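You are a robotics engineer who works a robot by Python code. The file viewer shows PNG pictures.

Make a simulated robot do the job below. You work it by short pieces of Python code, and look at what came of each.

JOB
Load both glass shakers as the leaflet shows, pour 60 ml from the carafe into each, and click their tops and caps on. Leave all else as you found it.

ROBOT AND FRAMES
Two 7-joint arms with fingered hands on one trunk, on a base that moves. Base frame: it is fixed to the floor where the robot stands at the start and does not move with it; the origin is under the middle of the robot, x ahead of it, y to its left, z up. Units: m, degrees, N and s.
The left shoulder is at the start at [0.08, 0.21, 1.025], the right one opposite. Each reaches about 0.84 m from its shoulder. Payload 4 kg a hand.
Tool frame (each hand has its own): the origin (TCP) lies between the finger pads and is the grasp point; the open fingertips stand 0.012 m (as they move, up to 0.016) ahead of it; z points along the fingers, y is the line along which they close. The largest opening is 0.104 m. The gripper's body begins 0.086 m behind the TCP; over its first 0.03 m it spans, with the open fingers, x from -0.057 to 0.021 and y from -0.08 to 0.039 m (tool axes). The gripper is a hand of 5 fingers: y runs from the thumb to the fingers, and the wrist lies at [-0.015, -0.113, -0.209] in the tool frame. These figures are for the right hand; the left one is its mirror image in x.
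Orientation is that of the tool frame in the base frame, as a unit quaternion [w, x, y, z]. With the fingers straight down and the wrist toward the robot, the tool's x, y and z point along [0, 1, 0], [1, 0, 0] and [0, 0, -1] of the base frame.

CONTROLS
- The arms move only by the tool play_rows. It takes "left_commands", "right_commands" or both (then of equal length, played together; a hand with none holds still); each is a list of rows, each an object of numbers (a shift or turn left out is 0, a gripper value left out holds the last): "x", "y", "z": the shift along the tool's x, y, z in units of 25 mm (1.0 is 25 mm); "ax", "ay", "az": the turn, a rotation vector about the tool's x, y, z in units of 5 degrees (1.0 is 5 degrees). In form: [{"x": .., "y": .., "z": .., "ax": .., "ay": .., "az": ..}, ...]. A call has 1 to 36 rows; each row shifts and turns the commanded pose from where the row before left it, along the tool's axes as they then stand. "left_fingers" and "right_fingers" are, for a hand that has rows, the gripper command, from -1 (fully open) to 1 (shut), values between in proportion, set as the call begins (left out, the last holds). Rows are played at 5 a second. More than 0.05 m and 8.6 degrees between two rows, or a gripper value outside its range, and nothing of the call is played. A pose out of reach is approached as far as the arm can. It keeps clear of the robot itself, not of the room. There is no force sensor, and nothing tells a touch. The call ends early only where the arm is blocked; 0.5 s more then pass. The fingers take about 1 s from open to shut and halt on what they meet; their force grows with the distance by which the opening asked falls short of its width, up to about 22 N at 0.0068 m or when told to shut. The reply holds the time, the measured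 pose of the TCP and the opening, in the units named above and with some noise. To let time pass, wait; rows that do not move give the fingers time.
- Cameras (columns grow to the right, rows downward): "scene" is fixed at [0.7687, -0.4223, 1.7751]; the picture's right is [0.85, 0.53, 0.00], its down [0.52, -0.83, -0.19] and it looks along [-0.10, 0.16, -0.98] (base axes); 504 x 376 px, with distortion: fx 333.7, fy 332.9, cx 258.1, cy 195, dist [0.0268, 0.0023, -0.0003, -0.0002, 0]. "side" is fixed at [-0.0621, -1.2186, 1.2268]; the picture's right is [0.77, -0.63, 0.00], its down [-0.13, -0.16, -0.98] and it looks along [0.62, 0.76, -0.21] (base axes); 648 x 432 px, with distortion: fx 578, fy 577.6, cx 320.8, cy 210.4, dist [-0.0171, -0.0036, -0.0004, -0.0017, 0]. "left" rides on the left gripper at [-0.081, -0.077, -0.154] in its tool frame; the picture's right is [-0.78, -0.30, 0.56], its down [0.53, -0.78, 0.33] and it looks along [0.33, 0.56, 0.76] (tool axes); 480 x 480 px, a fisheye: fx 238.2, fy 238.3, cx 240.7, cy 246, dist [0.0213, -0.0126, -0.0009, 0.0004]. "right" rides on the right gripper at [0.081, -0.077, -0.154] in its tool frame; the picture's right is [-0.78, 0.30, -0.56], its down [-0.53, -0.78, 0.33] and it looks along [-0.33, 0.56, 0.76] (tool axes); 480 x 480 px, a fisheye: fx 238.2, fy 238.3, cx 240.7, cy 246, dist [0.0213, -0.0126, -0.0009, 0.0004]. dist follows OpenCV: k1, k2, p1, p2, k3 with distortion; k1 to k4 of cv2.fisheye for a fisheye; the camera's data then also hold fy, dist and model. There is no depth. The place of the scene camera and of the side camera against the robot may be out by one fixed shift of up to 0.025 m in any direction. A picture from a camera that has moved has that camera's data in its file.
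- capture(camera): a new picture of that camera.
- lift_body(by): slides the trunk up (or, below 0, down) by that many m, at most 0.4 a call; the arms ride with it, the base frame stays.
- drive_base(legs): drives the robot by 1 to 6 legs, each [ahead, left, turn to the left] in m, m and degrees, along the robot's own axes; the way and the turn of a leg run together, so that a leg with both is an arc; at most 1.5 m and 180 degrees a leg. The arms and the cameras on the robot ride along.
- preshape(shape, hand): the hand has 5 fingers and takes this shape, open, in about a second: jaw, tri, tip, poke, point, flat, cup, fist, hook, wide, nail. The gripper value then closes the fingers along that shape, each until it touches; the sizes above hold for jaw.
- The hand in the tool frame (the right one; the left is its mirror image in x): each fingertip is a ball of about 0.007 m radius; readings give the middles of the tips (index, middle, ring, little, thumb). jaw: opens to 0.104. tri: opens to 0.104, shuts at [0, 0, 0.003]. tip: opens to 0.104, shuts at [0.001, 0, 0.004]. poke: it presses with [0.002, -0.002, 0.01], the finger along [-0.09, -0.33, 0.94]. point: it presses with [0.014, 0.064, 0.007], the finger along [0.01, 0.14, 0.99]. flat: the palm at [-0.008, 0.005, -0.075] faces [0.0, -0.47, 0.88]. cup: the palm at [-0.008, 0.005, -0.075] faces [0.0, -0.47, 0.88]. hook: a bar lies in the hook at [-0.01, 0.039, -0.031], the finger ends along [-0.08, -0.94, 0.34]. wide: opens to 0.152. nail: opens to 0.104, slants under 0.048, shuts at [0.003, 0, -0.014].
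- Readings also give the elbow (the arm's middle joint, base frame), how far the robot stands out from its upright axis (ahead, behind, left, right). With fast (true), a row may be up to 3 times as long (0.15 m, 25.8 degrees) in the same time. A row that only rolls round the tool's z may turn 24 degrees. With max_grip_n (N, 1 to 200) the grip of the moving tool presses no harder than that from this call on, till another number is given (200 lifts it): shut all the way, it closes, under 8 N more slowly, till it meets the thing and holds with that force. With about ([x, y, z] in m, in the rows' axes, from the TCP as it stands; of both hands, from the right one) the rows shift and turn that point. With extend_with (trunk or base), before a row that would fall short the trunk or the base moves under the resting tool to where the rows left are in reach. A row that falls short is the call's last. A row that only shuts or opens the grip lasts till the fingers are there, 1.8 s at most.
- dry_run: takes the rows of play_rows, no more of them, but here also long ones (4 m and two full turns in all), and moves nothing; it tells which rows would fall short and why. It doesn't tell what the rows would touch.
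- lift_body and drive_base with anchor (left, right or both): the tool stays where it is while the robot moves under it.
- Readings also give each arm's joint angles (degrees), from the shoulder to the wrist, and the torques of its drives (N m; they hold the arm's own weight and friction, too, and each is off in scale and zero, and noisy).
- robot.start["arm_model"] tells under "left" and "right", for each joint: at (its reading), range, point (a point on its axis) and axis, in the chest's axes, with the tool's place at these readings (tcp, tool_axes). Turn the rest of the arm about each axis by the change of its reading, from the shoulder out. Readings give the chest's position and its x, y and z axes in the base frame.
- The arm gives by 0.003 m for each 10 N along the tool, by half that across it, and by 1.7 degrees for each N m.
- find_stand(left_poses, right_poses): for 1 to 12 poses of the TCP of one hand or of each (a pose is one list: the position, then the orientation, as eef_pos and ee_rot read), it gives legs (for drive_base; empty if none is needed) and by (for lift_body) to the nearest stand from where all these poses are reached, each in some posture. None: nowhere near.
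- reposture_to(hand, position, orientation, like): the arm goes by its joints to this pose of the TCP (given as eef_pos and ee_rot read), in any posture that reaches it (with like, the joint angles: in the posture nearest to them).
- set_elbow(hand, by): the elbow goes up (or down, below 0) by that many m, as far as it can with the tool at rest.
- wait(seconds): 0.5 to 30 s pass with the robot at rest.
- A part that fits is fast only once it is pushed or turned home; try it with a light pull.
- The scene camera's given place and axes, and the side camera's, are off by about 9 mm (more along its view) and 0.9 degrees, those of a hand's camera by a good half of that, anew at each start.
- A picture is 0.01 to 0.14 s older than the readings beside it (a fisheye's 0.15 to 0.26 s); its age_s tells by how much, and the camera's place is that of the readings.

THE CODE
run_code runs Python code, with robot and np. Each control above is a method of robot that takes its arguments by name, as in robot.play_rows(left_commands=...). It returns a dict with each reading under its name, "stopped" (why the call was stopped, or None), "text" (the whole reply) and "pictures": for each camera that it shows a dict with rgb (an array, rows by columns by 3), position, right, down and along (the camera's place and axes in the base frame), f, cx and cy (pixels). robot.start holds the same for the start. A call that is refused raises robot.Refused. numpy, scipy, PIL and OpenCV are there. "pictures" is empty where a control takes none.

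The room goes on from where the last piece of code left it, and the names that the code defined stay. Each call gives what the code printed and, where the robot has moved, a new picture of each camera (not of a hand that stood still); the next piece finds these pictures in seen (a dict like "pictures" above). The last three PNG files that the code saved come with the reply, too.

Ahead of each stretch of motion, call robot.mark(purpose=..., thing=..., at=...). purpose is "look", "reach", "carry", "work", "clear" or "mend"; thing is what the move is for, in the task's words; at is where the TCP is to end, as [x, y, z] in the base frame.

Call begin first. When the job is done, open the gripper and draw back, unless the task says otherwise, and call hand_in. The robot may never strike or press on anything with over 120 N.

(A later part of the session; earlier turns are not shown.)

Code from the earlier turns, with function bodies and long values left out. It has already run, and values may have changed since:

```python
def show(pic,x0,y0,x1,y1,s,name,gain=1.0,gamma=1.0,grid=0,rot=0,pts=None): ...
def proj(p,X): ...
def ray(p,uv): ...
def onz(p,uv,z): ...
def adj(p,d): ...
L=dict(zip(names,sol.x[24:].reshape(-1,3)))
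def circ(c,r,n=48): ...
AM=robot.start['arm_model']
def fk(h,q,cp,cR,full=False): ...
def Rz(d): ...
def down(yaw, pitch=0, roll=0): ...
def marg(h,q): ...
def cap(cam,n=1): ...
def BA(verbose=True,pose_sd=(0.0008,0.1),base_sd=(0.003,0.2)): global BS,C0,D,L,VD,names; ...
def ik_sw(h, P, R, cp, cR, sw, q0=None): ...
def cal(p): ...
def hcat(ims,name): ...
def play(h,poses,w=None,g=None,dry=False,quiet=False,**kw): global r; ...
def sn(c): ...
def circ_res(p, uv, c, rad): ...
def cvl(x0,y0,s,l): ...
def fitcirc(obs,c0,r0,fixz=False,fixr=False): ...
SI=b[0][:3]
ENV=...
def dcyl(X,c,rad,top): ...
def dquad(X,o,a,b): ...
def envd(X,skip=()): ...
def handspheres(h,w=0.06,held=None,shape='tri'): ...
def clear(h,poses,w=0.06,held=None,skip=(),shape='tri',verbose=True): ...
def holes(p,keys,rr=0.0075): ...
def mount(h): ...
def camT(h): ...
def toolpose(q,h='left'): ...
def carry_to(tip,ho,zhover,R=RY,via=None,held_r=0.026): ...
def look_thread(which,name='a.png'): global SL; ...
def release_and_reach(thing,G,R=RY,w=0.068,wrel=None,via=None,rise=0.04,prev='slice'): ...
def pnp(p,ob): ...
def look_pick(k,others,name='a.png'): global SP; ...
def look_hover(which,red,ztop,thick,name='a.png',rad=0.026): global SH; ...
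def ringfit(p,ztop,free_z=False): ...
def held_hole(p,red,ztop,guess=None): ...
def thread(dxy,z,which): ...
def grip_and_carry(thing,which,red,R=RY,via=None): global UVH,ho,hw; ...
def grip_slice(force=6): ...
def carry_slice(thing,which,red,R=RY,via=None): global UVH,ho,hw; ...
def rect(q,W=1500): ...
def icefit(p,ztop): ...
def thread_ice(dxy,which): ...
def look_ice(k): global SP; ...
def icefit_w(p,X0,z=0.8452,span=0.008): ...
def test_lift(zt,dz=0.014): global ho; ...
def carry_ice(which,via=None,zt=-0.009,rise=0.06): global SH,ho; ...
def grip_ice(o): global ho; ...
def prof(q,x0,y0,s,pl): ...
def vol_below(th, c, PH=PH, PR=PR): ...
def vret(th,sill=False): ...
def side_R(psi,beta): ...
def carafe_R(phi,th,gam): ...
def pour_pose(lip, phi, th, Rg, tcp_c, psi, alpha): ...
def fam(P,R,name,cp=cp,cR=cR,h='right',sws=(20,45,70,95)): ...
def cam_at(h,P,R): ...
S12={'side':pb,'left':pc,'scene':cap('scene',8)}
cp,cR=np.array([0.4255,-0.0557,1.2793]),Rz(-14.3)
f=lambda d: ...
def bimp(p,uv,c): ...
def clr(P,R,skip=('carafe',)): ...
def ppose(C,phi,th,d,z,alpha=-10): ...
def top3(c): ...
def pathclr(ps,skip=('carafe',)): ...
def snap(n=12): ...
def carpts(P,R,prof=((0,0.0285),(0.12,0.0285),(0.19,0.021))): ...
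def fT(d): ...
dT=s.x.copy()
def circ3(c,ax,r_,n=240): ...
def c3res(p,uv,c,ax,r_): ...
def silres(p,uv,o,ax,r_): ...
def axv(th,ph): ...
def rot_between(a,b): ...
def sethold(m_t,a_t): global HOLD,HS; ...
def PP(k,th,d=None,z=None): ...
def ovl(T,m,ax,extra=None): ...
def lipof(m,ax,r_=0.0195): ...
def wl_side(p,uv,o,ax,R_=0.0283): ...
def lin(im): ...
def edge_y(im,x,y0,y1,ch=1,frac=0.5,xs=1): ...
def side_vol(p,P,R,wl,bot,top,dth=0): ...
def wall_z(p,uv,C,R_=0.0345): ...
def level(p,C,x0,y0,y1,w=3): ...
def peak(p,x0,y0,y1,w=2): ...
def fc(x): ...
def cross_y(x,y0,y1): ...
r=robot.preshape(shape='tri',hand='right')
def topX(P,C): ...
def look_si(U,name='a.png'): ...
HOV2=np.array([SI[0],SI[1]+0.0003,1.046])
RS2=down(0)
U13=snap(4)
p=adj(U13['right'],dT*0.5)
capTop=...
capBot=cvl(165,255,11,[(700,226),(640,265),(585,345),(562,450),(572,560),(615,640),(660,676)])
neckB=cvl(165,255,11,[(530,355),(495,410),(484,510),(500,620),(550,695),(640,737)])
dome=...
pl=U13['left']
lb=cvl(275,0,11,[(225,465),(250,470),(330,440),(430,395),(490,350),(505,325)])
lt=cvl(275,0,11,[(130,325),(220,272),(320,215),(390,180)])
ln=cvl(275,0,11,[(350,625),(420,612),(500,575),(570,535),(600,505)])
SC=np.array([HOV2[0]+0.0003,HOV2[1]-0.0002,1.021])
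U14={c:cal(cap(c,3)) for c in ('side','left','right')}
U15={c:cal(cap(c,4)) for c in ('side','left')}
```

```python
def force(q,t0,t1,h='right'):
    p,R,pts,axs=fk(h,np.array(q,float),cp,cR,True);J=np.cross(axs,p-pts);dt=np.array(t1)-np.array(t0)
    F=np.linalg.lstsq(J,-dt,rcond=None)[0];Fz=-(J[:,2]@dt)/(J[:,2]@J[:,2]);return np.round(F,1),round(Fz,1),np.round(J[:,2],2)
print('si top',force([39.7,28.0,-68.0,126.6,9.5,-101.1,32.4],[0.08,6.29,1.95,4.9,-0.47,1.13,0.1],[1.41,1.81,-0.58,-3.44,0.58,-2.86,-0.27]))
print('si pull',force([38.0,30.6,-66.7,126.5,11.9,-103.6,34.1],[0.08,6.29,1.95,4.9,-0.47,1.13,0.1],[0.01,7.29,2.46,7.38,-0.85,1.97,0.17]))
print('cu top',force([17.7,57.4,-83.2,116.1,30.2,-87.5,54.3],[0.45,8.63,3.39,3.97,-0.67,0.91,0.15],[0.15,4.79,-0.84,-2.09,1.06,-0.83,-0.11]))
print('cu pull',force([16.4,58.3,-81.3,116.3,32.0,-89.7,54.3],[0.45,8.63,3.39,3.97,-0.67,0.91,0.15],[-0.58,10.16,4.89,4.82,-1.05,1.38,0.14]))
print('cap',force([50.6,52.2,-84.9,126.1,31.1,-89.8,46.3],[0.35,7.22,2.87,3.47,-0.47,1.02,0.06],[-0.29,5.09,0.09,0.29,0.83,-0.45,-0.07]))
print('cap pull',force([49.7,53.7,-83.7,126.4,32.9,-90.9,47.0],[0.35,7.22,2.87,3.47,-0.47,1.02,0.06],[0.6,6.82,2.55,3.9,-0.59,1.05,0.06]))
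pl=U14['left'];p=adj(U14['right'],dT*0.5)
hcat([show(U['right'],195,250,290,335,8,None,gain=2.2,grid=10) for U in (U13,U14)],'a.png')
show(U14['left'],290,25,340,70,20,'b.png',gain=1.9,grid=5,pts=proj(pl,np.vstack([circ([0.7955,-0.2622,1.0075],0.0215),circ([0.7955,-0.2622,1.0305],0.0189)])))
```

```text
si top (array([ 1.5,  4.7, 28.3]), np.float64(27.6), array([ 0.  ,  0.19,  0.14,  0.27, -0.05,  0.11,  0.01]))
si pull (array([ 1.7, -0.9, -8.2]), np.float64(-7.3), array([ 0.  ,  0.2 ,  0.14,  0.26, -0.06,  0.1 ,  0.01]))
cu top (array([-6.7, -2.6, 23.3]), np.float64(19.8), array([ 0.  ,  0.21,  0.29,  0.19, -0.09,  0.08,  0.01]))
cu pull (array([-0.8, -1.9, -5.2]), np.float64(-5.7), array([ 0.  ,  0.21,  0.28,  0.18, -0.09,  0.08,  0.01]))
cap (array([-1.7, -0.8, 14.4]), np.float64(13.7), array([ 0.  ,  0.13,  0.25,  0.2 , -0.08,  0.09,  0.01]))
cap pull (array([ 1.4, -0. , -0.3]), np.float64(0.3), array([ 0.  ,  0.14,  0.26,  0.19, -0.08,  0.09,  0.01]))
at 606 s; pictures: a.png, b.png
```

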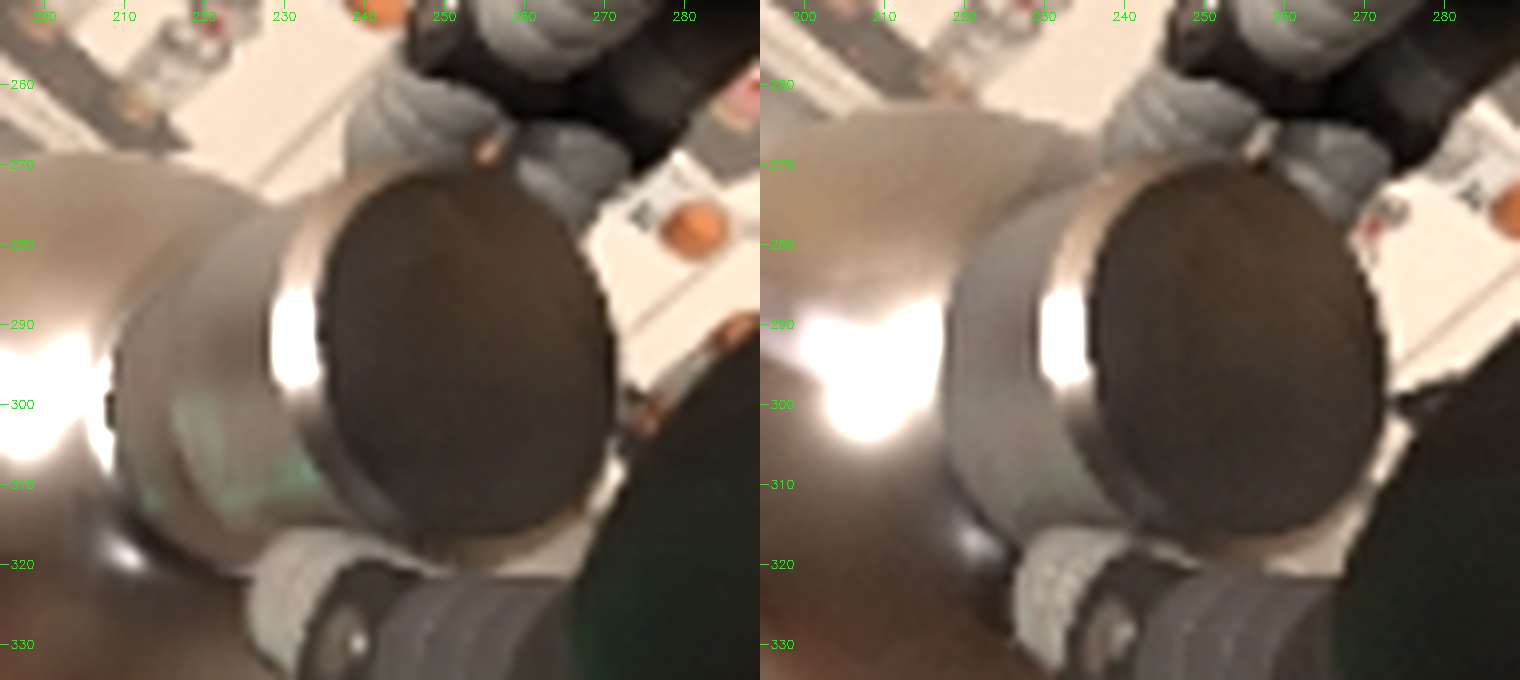

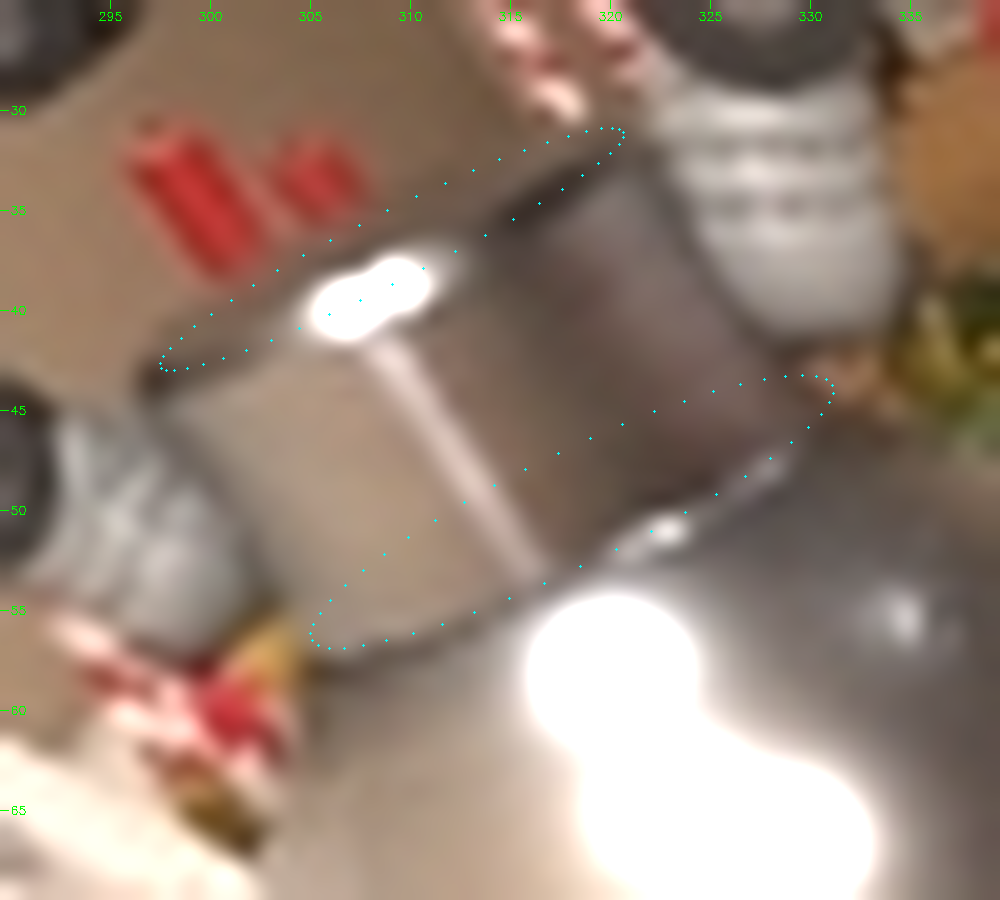

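```python
robot.mark(purpose='work',thing='lift the silver cap clear and press it home again',at=(SC-[0,0,0.013]).tolist())
SC2=SC+[0.0003,0,0]
play('right',[(SC2+[0,0,dz],RS2) for dz in (0.011,0.019,0.024,0.024,0.020,0.014,0.008,0.003,-0.002,-0.006,-0.010,-0.013)]);print(r['right_joint torques'],r['right_fingertips'])
T0=[0.35,7.22,2.87,3.47,-0.47,1.02,0.06];print(force(r['right_joint angles'],T0,r['right_joint torques'])[:2])
U16={c:cal(cap(c,4)) for c in ('left','right')}
hcat([show(U['left'],280,15,370,100,8,None,gain=1.7,grid=10) for U in (U14,U16)],'a.png')
hcat([show(U['right'],195,250,290,335,8,None,gain=2.2,grid=10) for U in (U14,U16)],'b.png')
```

```text
t 610.1 12 rows; stopped None pos [ 0.7951 -0.2617  1.0192] err mm [-0.2  0.1 11.2] deg [-0.1 -0.9 -0.2] w 0.0327 elbow [0.5287, -0.5003, 1.0935] q [50.9, 51.7, -85.5, 125.9, 30.3, -89.1, 46.0] chest [0.4227, -0.0535, 1.281]
[-0.23, 3.62, -2.08, -2.67, 1.52, -1.51, -0.13] [[0.0076, 0.0225, 0.0038], [-0.01, 0.0218, 0.0029], [-0.0258, -0.0045, -0.0646], [-0.0375, -0.006, -0.07], [-0.0011, -0.0258, 0.0031]]
(array([-3.9, -0.5, 26.2]), np.float64(24.6))
at 614 s; pictures: scene, right, side, a.png, b.png
```

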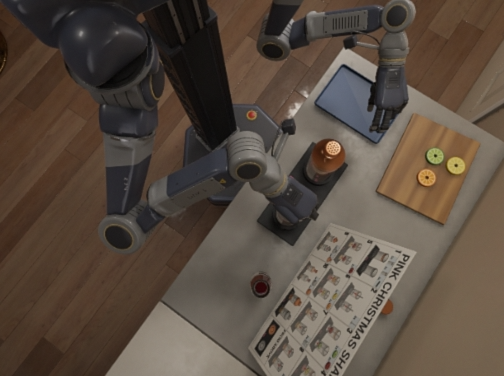

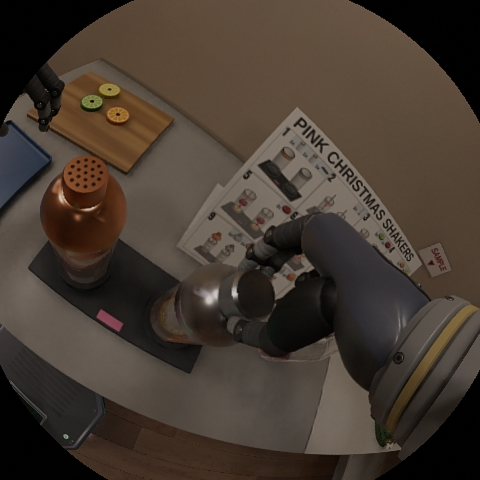

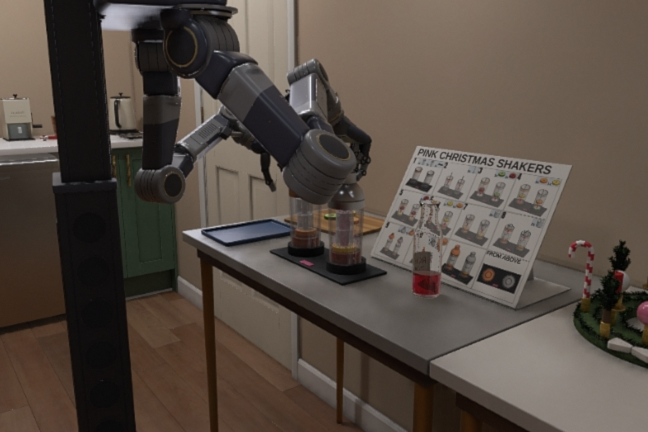

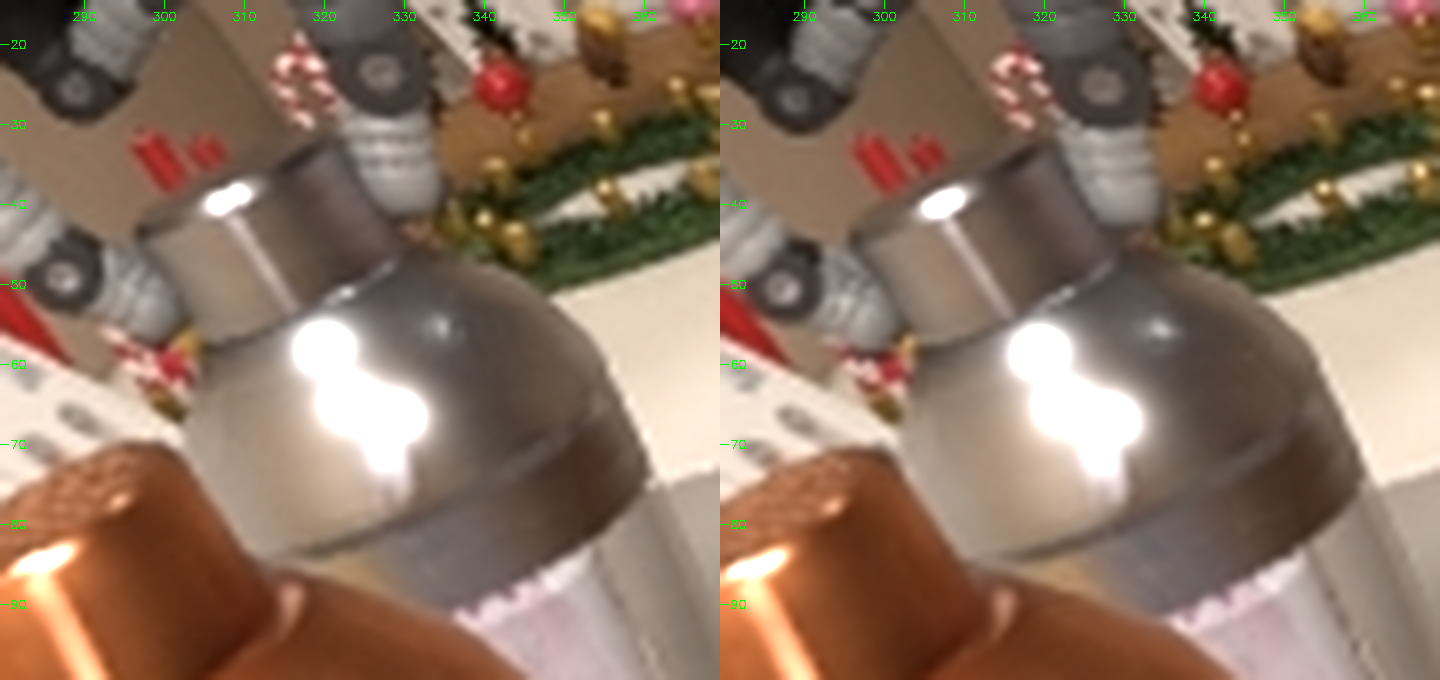

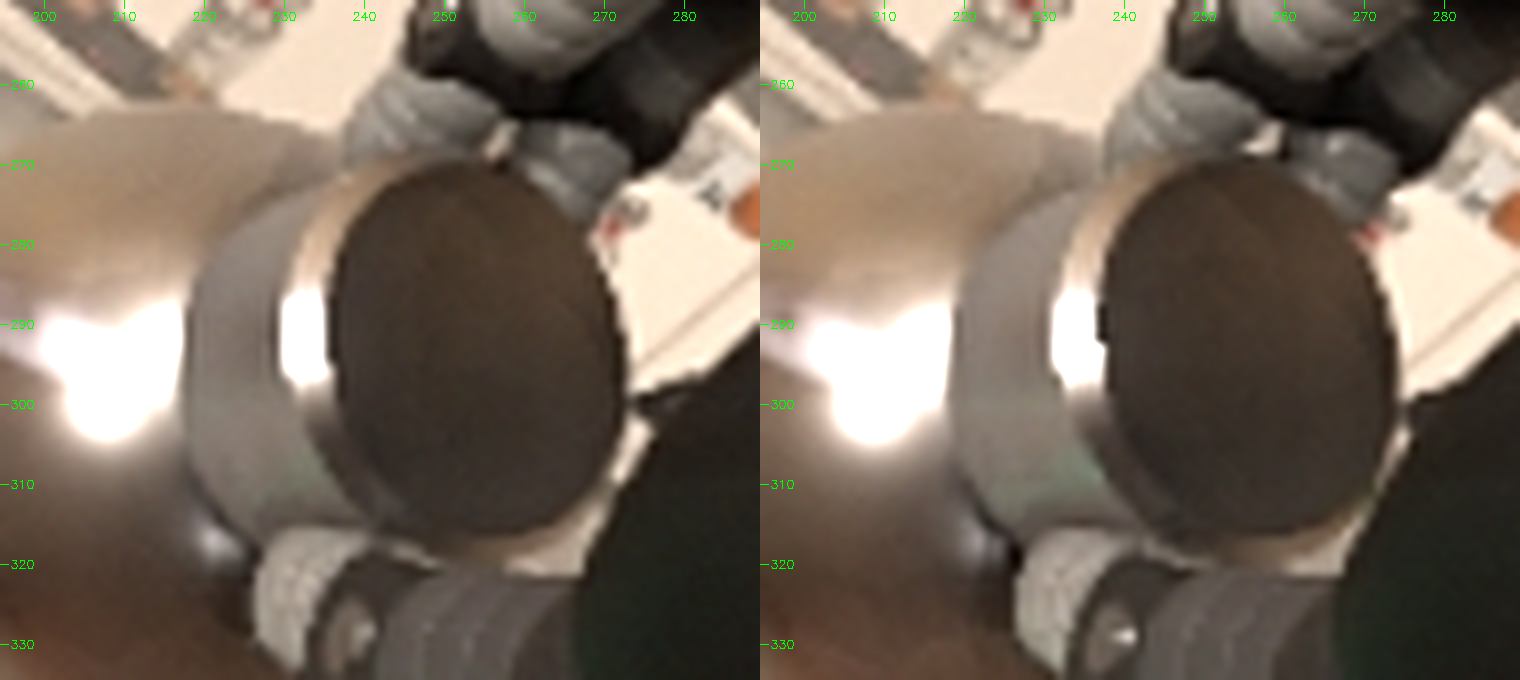

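```python
robot.mark(purpose='work',thing='light pull on the silver cap',at=(SC2+[0,0,0.003]).tolist())
play('right',[(SC2+[0,0,dz],RS2) for dz in (-0.007,-0.002,0.001,0.003)]);print(r['right_joint torques'],r['right_fingertips'])
print(force(r['right_joint angles'],T0,r['right_joint torques'])[:2])
U17={c:cal(cap(c,4)) for c in ('left','side')}
hcat([show(U['left'],280,15,370,100,6,None,gain=1.7,grid=10) for U in (U14,U15,U17)],'a.png')
hcat([show(U['side'],335,160,375,212,12,None,gain=1.8,grid=5) for U in (U14,U15,U17)],'b.png')
```

```text
t 616.3 4 rows; stopped None pos [ 0.7944 -0.2618  1.022 ] err mm [-0.9 -0.  -2. ] deg [ 0.   0.2 -0.2] w 0.0311 elbow [0.5319, -0.5001, 1.0965] q [50.1, 53.0, -84.6, 126.3, 32.1, -90.4, 46.9] chest [0.4252, -0.054, 1.2812]
[-0.32, 8.14, 3.77, 5.12, -0.68, 1.06, 0.15] [[0.0092, 0.0229, 0.0048], [-0.0103, 0.0226, 0.0028], [-0.0258, -0.0045, -0.0646], [-0.0375, -0.006, -0.07], [-0.0001, -0.0256, 0.0032]]
(array([ 2.3, -0.5, -6.3]), np.float64(-5.2))
at 621 s; pictures: scene, side, a.png, b.png
```

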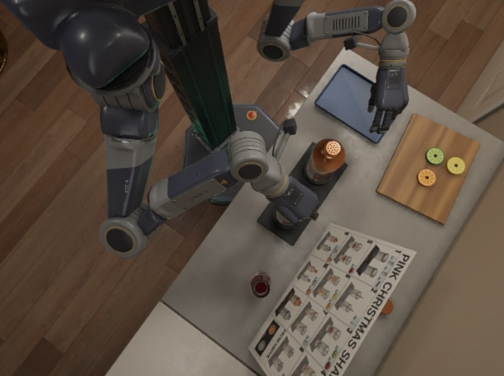

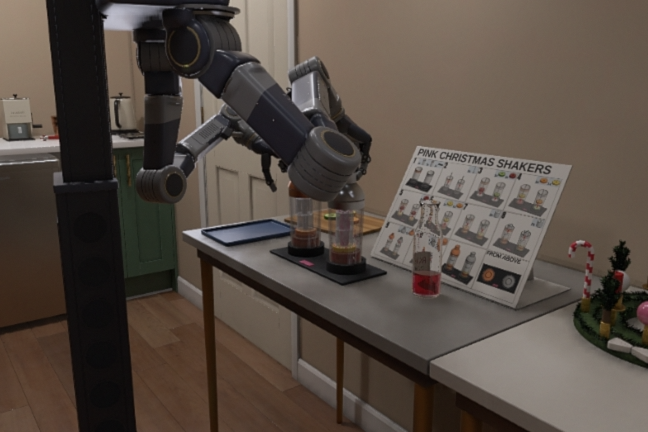

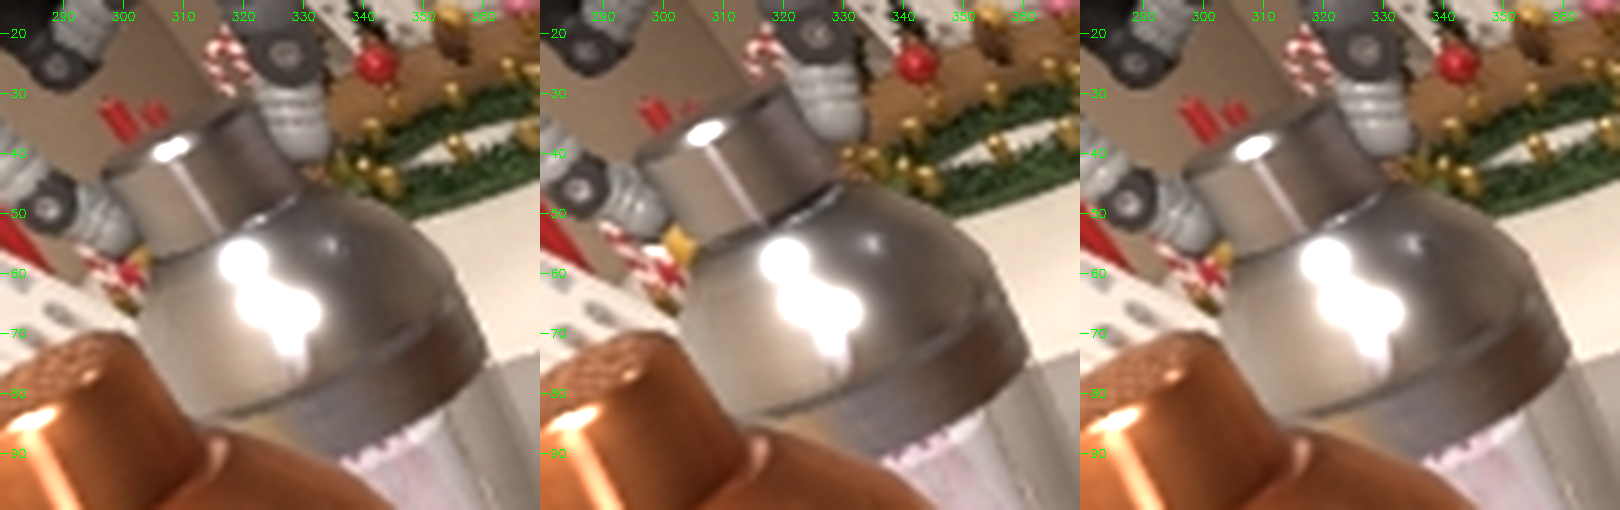

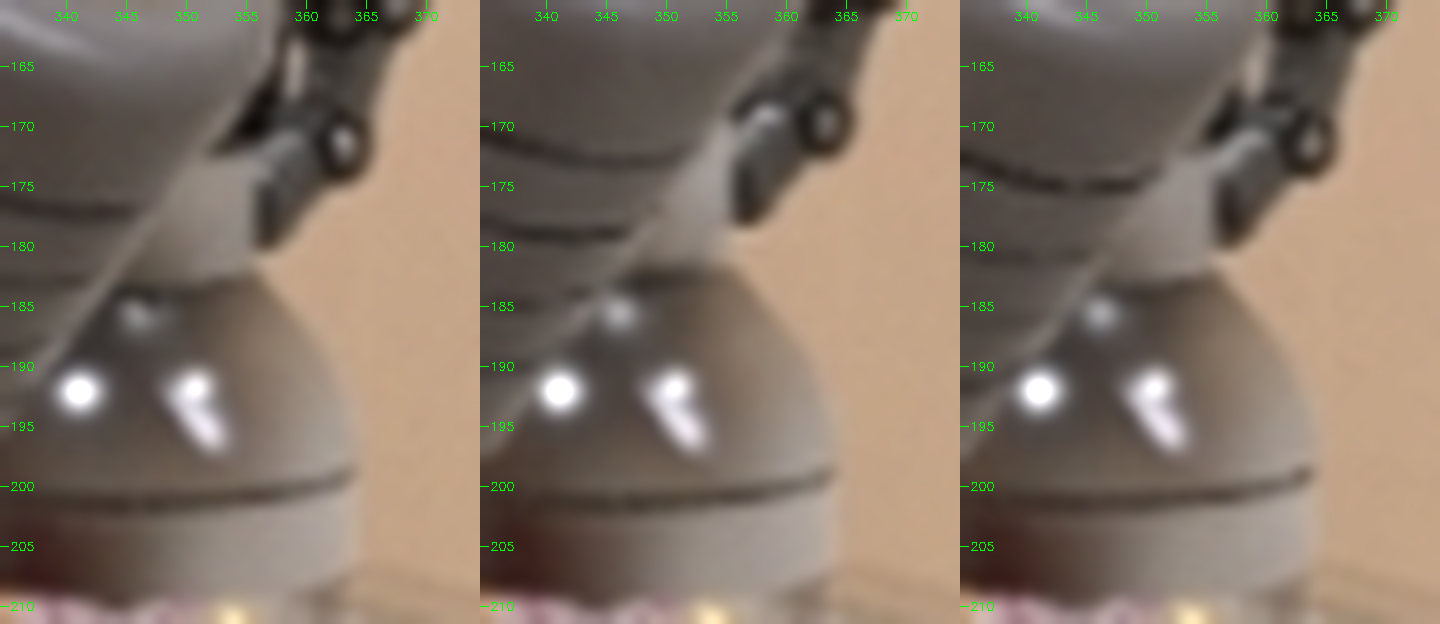

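```python
pl=cal(cap('left',10));ps_=cal(cap('side',6))
show(pl,215,120,315,215,11,'a.png',gain=1.8,grid=10)
show(ps_,495,235,590,320,10,'b.png',gain=1.7,grid=10)
print(len(VD),[ (i,np.round(v['position'],2).tolist(),v.get('cam')) for i,v in enumerate(VD)] if isinstance(VD,list) else type(VD))
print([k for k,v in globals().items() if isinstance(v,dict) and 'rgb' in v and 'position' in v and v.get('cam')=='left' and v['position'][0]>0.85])
```

```text
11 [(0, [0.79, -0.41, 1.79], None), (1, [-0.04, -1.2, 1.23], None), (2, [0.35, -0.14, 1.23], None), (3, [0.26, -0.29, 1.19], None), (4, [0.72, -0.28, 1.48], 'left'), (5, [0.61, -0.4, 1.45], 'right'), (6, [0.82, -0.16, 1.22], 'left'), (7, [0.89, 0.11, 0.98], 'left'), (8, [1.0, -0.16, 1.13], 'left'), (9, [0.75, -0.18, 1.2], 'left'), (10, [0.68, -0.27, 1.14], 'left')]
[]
at 632 s; pictures: a.png, b.png
```

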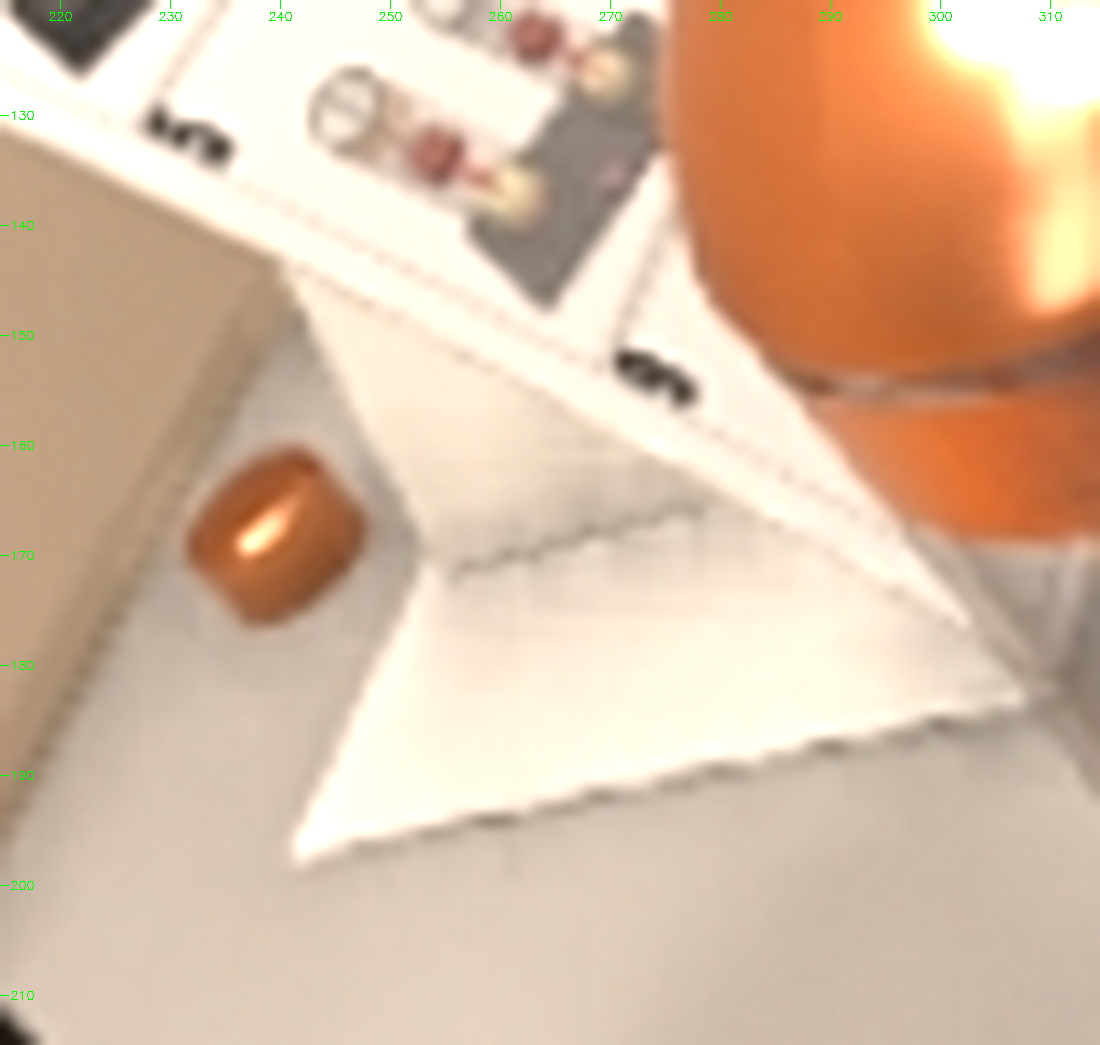

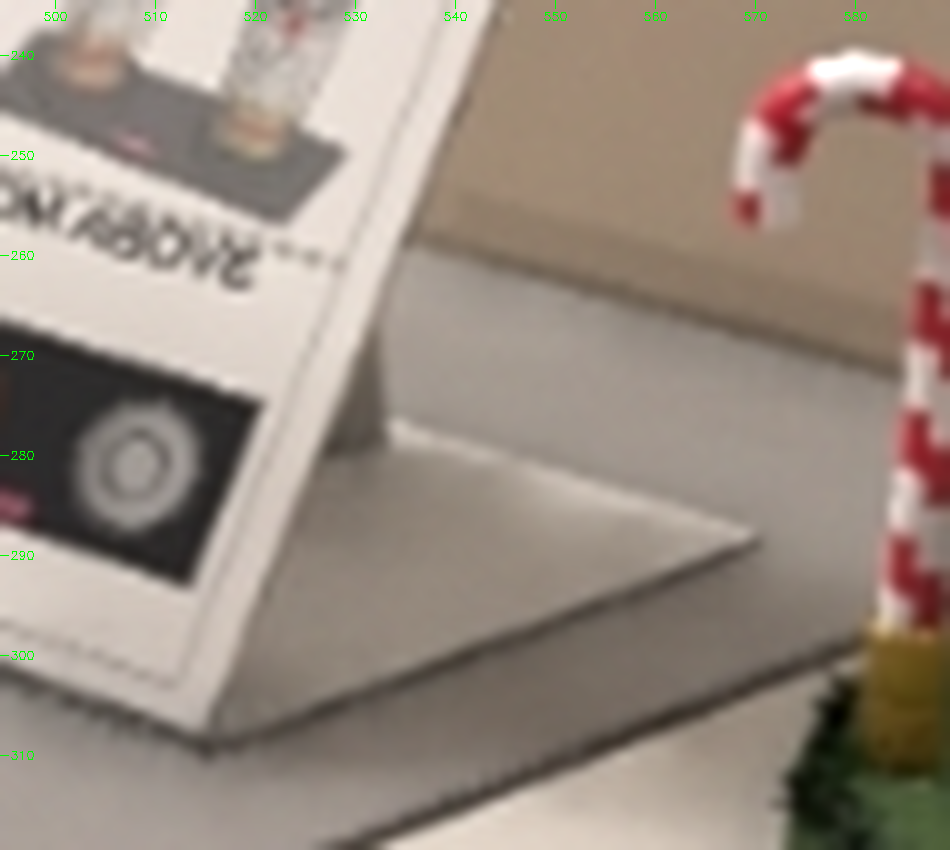

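```python
ft=onz(pl,cvl(215,120,11,[(428,570)])[0],0.805);f2=onz(pl,cvl(215,120,11,[(710,508)])[0],0.805);cn=onz(pl,cvl(215,120,11,[(292,860)])[0],0.805);print(ft,f2,cn)
nrm=(L['Lbl']-L['Lbr']);nrm[2]=0;nrm/=np.linalg.norm(nrm)
d=ray(pl,cvl(215,120,11,[(280,265)])[0])[0];t=((ft-pl['position'])@nrm)/(d@nrm);up=pl['position']+t*d;print('rear edge',up)
print('right fin foot',onz(ps_,cvl(495,235,10,[(390,452)])[0],0.805),'corner',onz(ps_,cvl(495,235,10,[(760,540)])[0],0.805))
print('cap from left',onz(pl,cvl(215,120,11,[(276,537)])[0],0.8135))
pa=cal(cap('scene',6));u,v=proj(pa,L['Ccap'])[0]
show(pa,u-35,v-45,u+45,v+35,12,'a.png',gain=1.5,grid=10,pts=proj(pa,np.vstack([circ([1.1559,-0.3408,0.825],0.019),[[1.243+0.053*(y_+0.1),y_,0.802] for y_ in np.arange(-0.45,-0.2,0.01)]])))
q=cal(VD[7]) if 'cam' in VD[7] else None
u,v=proj(q,L['Ccap'])[0];show(q,u-60,v-70,u+70,v+60,7,'b.png',gain=1.6,grid=10,pts=proj(q,np.vstack([circ([1.1559,-0.3408,0.825],0.019,24),circ([1.1559,-0.3408,0.802],0.0215,24),[ft,up,cn],[[1.243+0.053*(y_+0.1),y_,0.802] for y_ in np.arange(-0.45,-0.1,0.01)]])))
```

```text
[ 1.097  -0.3118  0.805 ] [ 1.0127 -0.2995  0.805 ] [ 1.1018 -0.2231  0.805 ]
rear edge [ 1.0676 -0.3103  0.8927]
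right fin foot [ 1.058  -0.5758  0.805 ] corner [ 1.0677 -0.6546  0.805 ]
cap from left [ 1.1506 -0.3366  0.8135]
at 637 s; pictures: a.png, b.png
```

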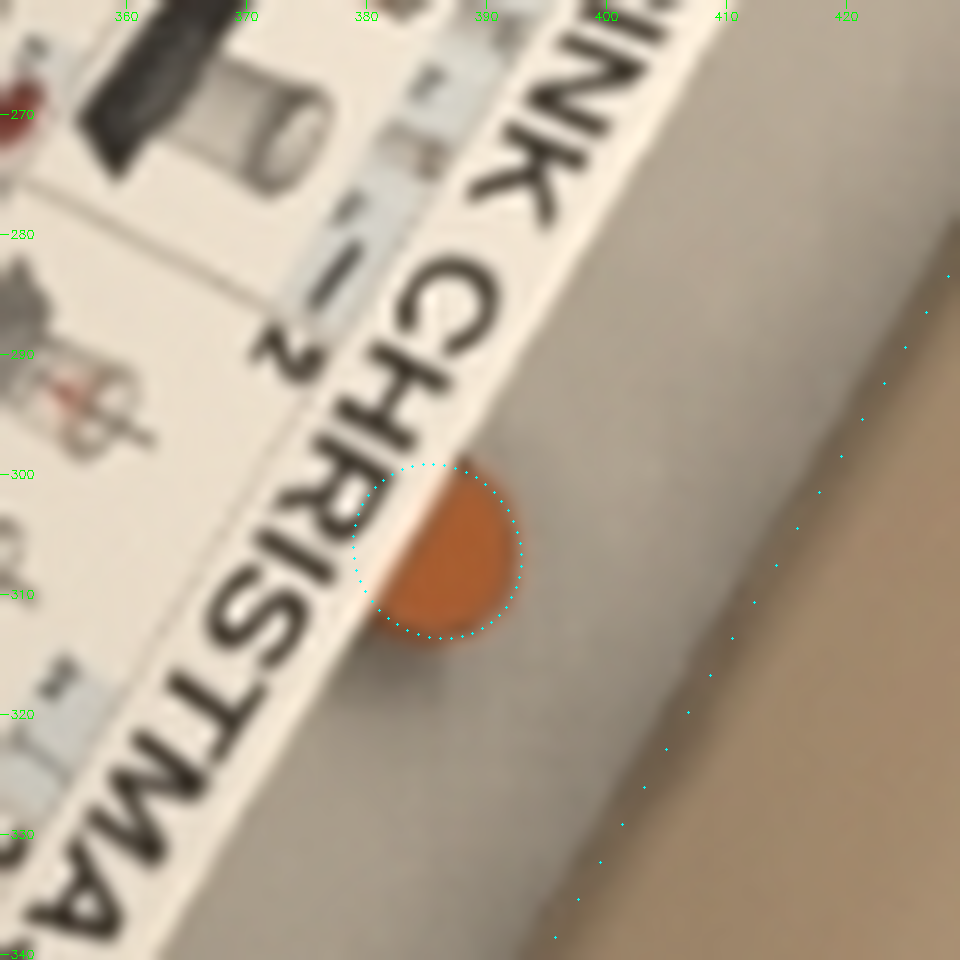

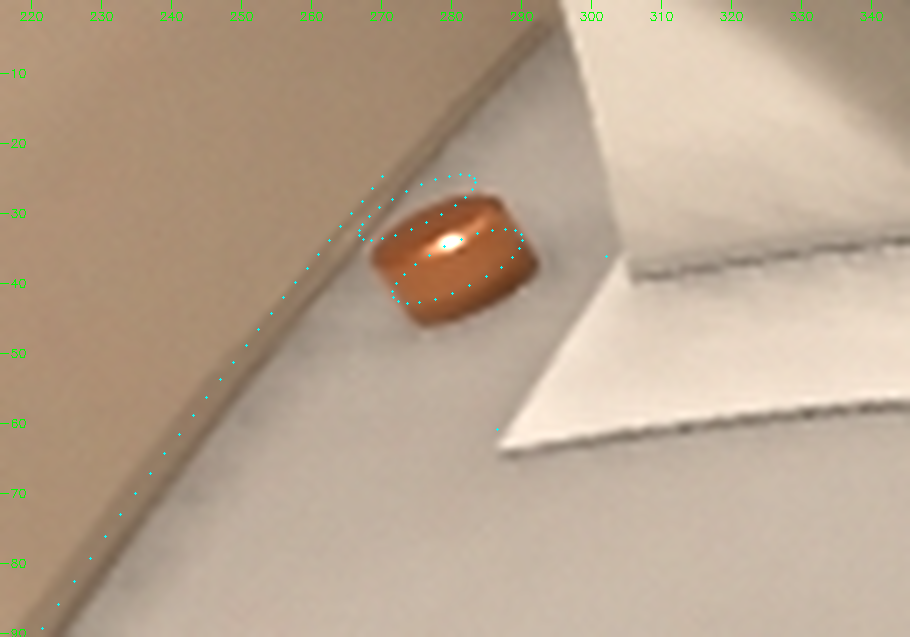

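```python
CCAP=np.array([1.1545,-0.3398,0.802])
FA,FB,FC=np.array([0.912,-0.302,0.803]),np.array([1.099,-0.312,0.805]),np.array([1.03,-0.308,1.008])
fin=np.array([FA+a*(FB-FA)+b*(FC-FA) for a in np.linspace(0,1,30) for b in np.linspace(0,1,30) if a+b<=1.0001])
from scipy.spatial import cKDTree
fint=cKDTree(fin)
ENV['si']=(SI[:2],0.042,0.995);ENV['sineck']=(SI[:2],0.022,1.032)
def env2(X,skip=()):
    d=envd(X,skip);d['fin']=fint.query(X)[0]-0.002;return d
def handclr(P,R,w=0.06,held=None,skip=('table',),h='left'):
    S_=handspheres(h,w,held);X=P+S_[:,:3]@R.T
    return {k:(round(float((v-S_[:,3]).min()),3),int((v-S_[:,3]).argmin())) for k,v in env2(X,skip).items()}
PCC=CCAP+[0,0,0.0135]
res=[]
for yaw in range(-100,-55,5):
    for roll in (-10,-5,0,5,10):
        c=handclr(PCC,down(yaw,0,roll));o=sorted(c.items(),key=lambda t:t[1][0])[:3];res.append((o[0][1][0],yaw,roll,o))
for x in sorted(res,key=lambda t:-t[0])[:12]: print(x)
print([x for x in res if x[2]==0])
```

```text
(0.024, -100, 10, [('leaflet', (0.024, 24)), ('wall', (0.027, 23)), ('fin', (0.04, 24))])
(0.019, -95, 5, [('wall', (0.019, 23)), ('leaflet', (0.024, 24)), ('fin', (0.033, 24))])
(0.018, -90, 5, [('leaflet', (0.018, 24)), ('wall', (0.021, 13)), ('fin', (0.023, 24))])
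(0.017, -95, 10, [('leaflet', (0.017, 24)), ('wall', (0.027, 13)), ('fin', (0.031, 24))])
(0.016, -85, 0, [('wall', (0.016, 13)), ('leaflet', (0.02, 24)), ('fin', (0.02, 24))])
(0.013, -85, 5, [('leaflet', (0.013, 24)), ('fin', (0.014, 24)), ('wall', (0.02, 13))])
(0.011, -90, 0, [('wall', (0.011, 23)), ('leaflet', (0.026, 24)), ('fin', (0.03, 24))])
(0.011, -90, 10, [('leaflet', (0.011, 24)), ('fin', (0.021, 24)), ('wall', (0.025, 13))])
(0.011, -80, 0, [('fin', (0.011, 24)), ('wall', (0.015, 13)), ('leaflet', (0.016, 24))])
(0.009, -100, 5, [('wall', (0.009, 23)), ('leaflet', (0.03, 24)), ('fin', (0.043, 24))])
(0.009, -80, -5, [('wall', (0.009, 18)), ('fin', (0.022, 24)), ('leaflet', (0.024, 24))])
(0.009, -75, -5, [('wall', (0.009, 18)), ('fin', (0.013, 24)), ('leaflet', (0.02, 24))])
[(-0.009, -100, 0, [('wall', (-0.009, 23)), ('leaflet', (0.038, 24)), ('fin', (0.048, 24))]), (0.001, -95, 0, [('wall', (0.001, 23)), ('leaflet', (0.032, 24)), ('fin', (0.039, 24))]), (0.011, -90, 0, [('wall', (0.011, 23)), ('leaflet', (0.026, 24)), ('fin', (0.03, 24))]), (0.016, -85, 0, [('wall', (0.016, 13)), ('leaflet', (0.02, 24)), ('fin', (0.02, 24))]), (0.011, -80, 0, [('fin', (0.011, 24)), ('wall', (0.015, 13)), ('leaflet', (0.016, 24))]), (0.001, -75, 0, [('fin', (0.001, 24)), ('leaflet', (0.011, 24)), ('wall', (0.015, 13))]), (-0.009, -70, 0, [('fin', (-0.009, 24)), ('leaflet', (0.008, 24)), ('wall', (0.014, 13))]), (-0.018, -65, 0, [('fin', (-0.018, 24)), ('leaflet', (0.005, 24)), ('wall', (0.015, 13))]), (-0.023, -60, 0, [('fin', (-0.023, 24)), ('leaflet', (0.0, 23)), ('wall', (0.015, 13))])]
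at 637 s; pictures: none, as the robot has not moved
```

```python
RCC=down(-97,0,7);print(sorted(handclr(PCC,RCC).items(),key=lambda t:t[1][0])[:4])
def armclr(pts,skip=('table',)):
    S_,E_,W_=pts[1],pts[3],pts[5];X=[];Rr=[]
    for t in np.linspace(0,1,8): X.append(S_+t*(E_-S_));Rr.append(0.055)
    X.append(E_);Rr.append(0.075)
    for t in np.linspace(0.1,0.95,12): X.append(E_+t*(W_-E_));Rr.append(0.043)
    X=np.array(X);Rr=np.array(Rr);return {k:round(float((v-Rr).min()),3) for k,v in env2(X,skip).items()}
def stand(bx,by,hd,z): return np.array([bx,by,z])+Rz(hd)@np.array([-0.0008,-0.0035,0]),Rz(hd)
for st in ((0.514,-0.126,-35,1.22),(0.52,-0.09,-35,1.22),(0.50,-0.09,-45,1.22),(0.53,-0.07,-30,1.2),(0.50,-0.05,-45,1.2),(0.52,-0.1,-45,1.28)):
    c_,R_=stand(*st);print(st,'shoulder',np.round(c_+R_@np.array(AM['left']['point'][1]),3))
    for sw in (20,45,70,95):
        o=ik_sw('left',PCC,RCC,c_,R_,sw)
        if o is None: print('   --');break
        print('   sw',sw,np.round(o[0]).astype(int).tolist(),'m',round(marg('left',o[0]).min()),'el',np.round(o[1][3],2),top3(armclr(o[1]))[:3])
print({k:v for k,v in r.items() if k not in ('pictures','text') and not k.startswith(('left','right'))})
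```

```text
[('wall', (0.023, 23)), ('leaflet', (0.024, 24)), ('fin', (0.036, 24)), ('si', (0.204, 24))]
(0.514, -0.126, -35, 1.22) shoulder [0.697 0.    1.22 ]
   sw 20 [18, 50, -25, 41, 51, -68, -73] m 39 el [ 0.91 -0.06  1.01] [('cu', -0.0), ('cudome', 0.01), ('leaflet', 0.014)]
   sw 45 [26, 56, -53, 41, 73, -61, -69] m 39 el [ 0.94 -0.02  1.04] [('leaflet', 0.024), ('wall', 0.047), ('cu', 0.048)]
   sw 70 [30, 64, -79, 41, 96, -52, -68] m 39 el [ 0.96 -0.    1.08] [('leaflet', 0.028), ('wall', 0.046), ('cuneck', 0.091)]
   sw 95 [30, 72, -102, 41, 122, -44, -71] m 39 el [ 0.98 -0.    1.13] [('leaflet', 0.027), ('wall', 0.045), ('fin', 0.107)]
(0.52, -0.09, -35, 1.22) shoulder [0.703 0.036 1.22 ]
   sw 20 [12, 53, -24, 35, 51, -65, -72] m 33 el [ 0.92 -0.04  1.03] [('cu', 0.016), ('leaflet', 0.018), ('cudome', 0.025)]
   sw 45 [20, 58, -52, 35, 73, -58, -68] m 33 el [ 0.95 -0.01  1.05] [('leaflet', 0.026), ('wall', 0.047), ('cu', 0.061)]
   sw 70 [23, 65, -77, 35, 96, -51, -67] m 33 el [0.97 0.   1.09] [('leaflet', 0.029), ('wall', 0.045), ('cu', 0.104)]
   sw 95 [23, 72, -101, 35, 122, -44, -70] m 33 el [ 0.99 -0.    1.13] [('leaflet', 0.028), ('wall', 0.045), ('fin', 0.107)]
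(0.5, -0.09, -45, 1.22) shoulder [0.702 0.003 1.22 ]
   sw 20 [28, 50, -25, 42, 51, -68, -72] m 40 el [ 0.91 -0.05  1.01] [('cu', 0.002), ('cudome', 0.013), ('leaflet', 0.016)]
   sw 45 [36, 55, -54, 42, 72, -60, -68] m 40 el [ 0.94 -0.02  1.04] [('leaflet', 0.026), ('wall', 0.047), ('cu', 0.052)]
   sw 70 [41, 63, -79, 42, 95, -52, -66] m 40 el [0.97 0.   1.08] [('leaflet', 0.029), ('wall', 0.046), ('cuneck', 0.094)]
   sw 95 [40, 72, -102, 42, 121, -43, -70] m 40 el [ 0.99 -0.    1.13] [('leaflet', 0.029), ('wall', 0.045), ('fin', 0.107)]
(0.53, -0.07, -30, 1.2) shoulder [0.701 0.072 1.2  ]
   sw 20 [2, 59, -22, 28, 50, -63, -70] m 26 el [ 0.92 -0.04  1.03] [('leaflet', 0.02), ('cu', 0.026), ('cudome', 0.035)]
   sw 45 [8, 63, -49, 28, 73, -58, -67] m 26 el [ 0.95 -0.01  1.05] [('leaflet', 0.027), ('wall', 0.047), ('cu', 0.064)]
   sw 70 [11, 68, -75, 28, 97, -52, -67] m 26 el [0.97 0.   1.08] [('leaflet', 0.029), ('wall', 0.046), ('cu', 0.1)]
   sw 95 [11, 74, -99, 28, 123, -46, -69] m 26 el [ 0.98 -0.    1.12] [('leaflet', 0.028), ('wall', 0.045), ('fin', 0.107)]
(0.5, -0.05, -45, 1.2) shoulder [0.702 0.043 1.2  ]
   sw 20 [22, 55, -23, 37, 50, -67, -70] m 35 el [ 0.92 -0.04  1.01] [('cu', 0.016), ('leaflet', 0.02), ('cudome', 0.027)]
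   sw 45 [29, 59, -51, 37, 72, -60, -65] m 35 el [ 0.95 -0.01  1.04] [('leaflet', 0.028), ('wall', 0.047), ('cu', 0.061)]
   sw 70 [33, 66, -77, 37, 95, -52, -64] m 35 el [0.97 0.01 1.08] [('leaflet', 0.031), ('wall', 0.045), ('cuneck', 0.099)]
   sw 95 [34, 74, -101, 37, 121, -45, -67] m 35 el [0.99 0.   1.12] [('leaflet', 0.03), ('wall', 0.045), ('fin', 0.107)]
(0.52, -0.1, -45, 1.28) shoulder [ 0.722 -0.007  1.28 ]
   sw 20 [28, 44, -26, 40, 52, -62, -77] m 38 el [ 0.91 -0.06  1.05] [('leaflet', 0.012), ('cu', 0.018), ('cudome', 0.023)]
   sw 45 [37, 49, -56, 40, 73, -54, -72] m 38 el [ 0.94 -0.02  1.08] [('leaflet', 0.022), ('wall', 0.047), ('cu', 0.068)]
   sw 70 [41, 57, -81, 40, 96, -46, -71] m 38 el [ 0.97 -0.01  1.12] [('leaflet', 0.027), ('wall', 0.045), ('fin', 0.106)]
   sw 95 [40, 66, -105, 40, 123, -38, -76] m 38 el [ 1.   -0.01  1.16] [('leaflet', 0.028), ('wall', 0.044), ('fin', 0.108)]
{'stopped': None, 'clock': 616.3, 'trunk travel left (down, up)': [-0.655, 0.185], 'robot x, y, heading': [0.4276, -0.0524, -14.3], 'stands out': [0.474, 0.27, 0.388, 0.48], 'chest position': [0.4252, -0.054, 1.2812], 'chest axes': [[0.968, -0.2509, -0.0023], [0.2509, 0.968, 0.0003], [0.0021, -0.0009, 1.0]]}
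at 637 s; pictures: none, as the robot has not moved
```

```python
pa=cal(S12['scene']);ps_=cal(S12['side'])
b=np.array([0.4276,-0.0524,0]);Rb=Rz(-14.3)
def boxpts(x0,x1,w,z): return np.array([b+Rb@np.array([x,y,z]) for x in np.linspace(x0,x1,8) for y in (-w,w)]+[b+Rb@np.array([x,y,z]) for y in np.linspace(-w,w,8) for x in (x0,x1)])
X=np.vstack([boxpts(-0.17,-0.03,0.07,z) for z in (0.2,1.08)]+[b+[0,0,z] for z in np.arange(0.2,1.3,0.05)])
show(pa,130,0,300,215,5,'a.png',gain=2.2,grid=10,pts=proj(pa,X))
show(ps_,20,0,260,432,2.4,'b.png',gain=2.2,grid=20,pts=proj(ps_,X))
```

```text
at 637 s; pictures: a.png, b.png
```

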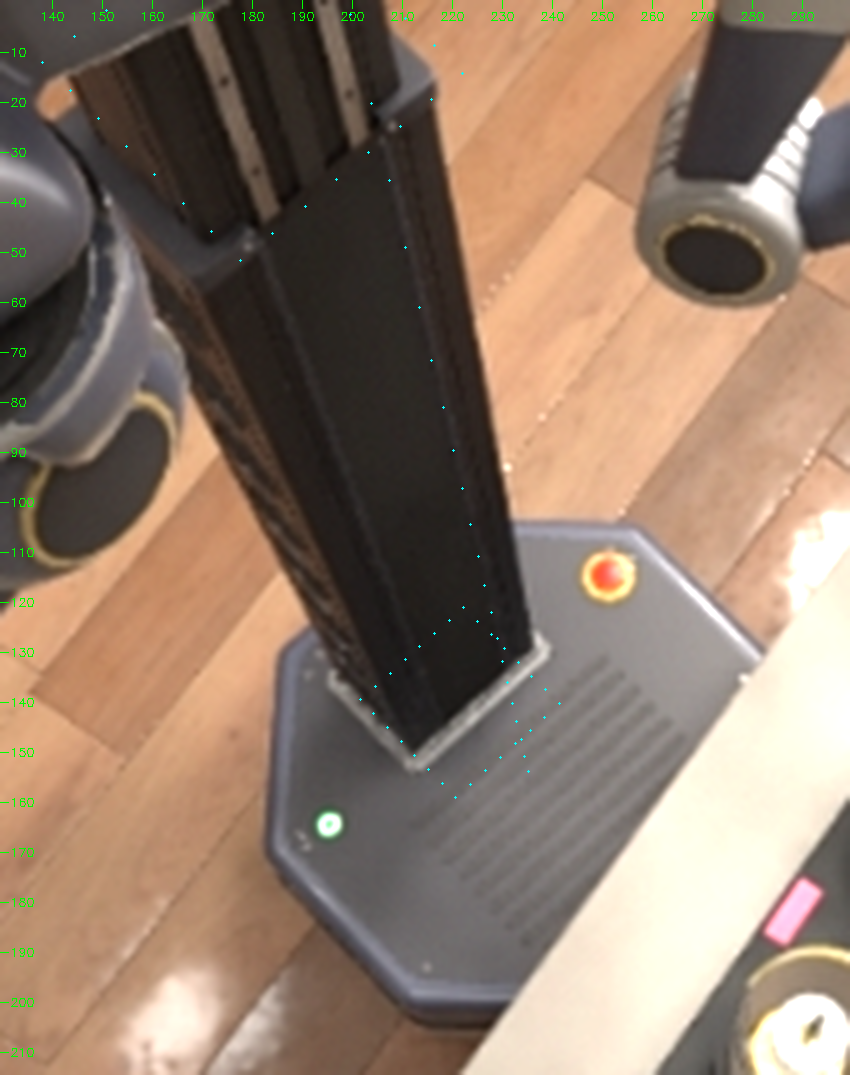

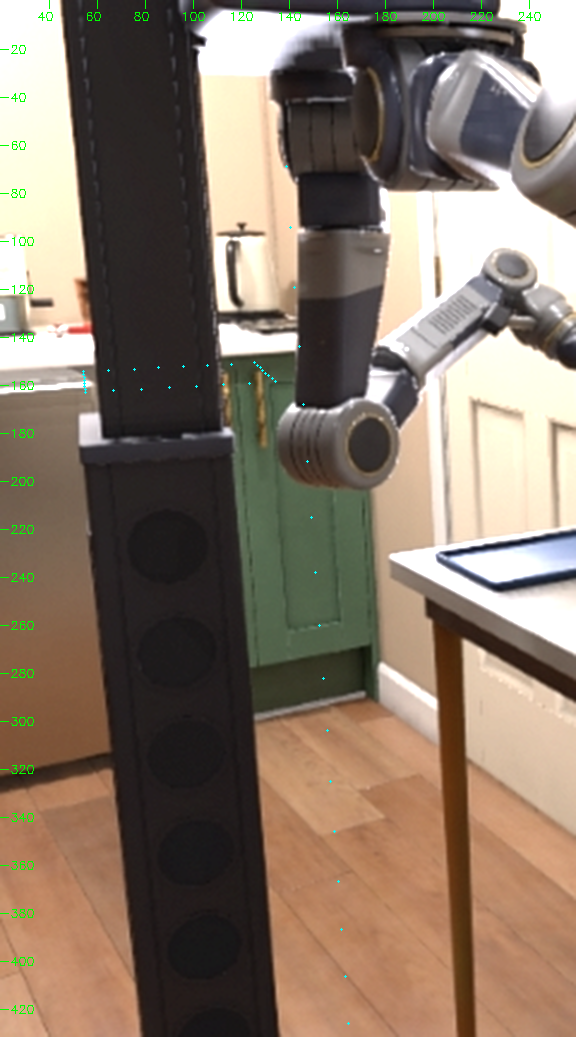

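```python
import inspect
ps=cap('scene',2);pd=cap('side',2)
a=show(ps,0,0,504,376,2,'a.png');b=show(pd,0,0,648,432,2,'b.png')
```

```text
at 642 s; pictures: a.png, b.png
```

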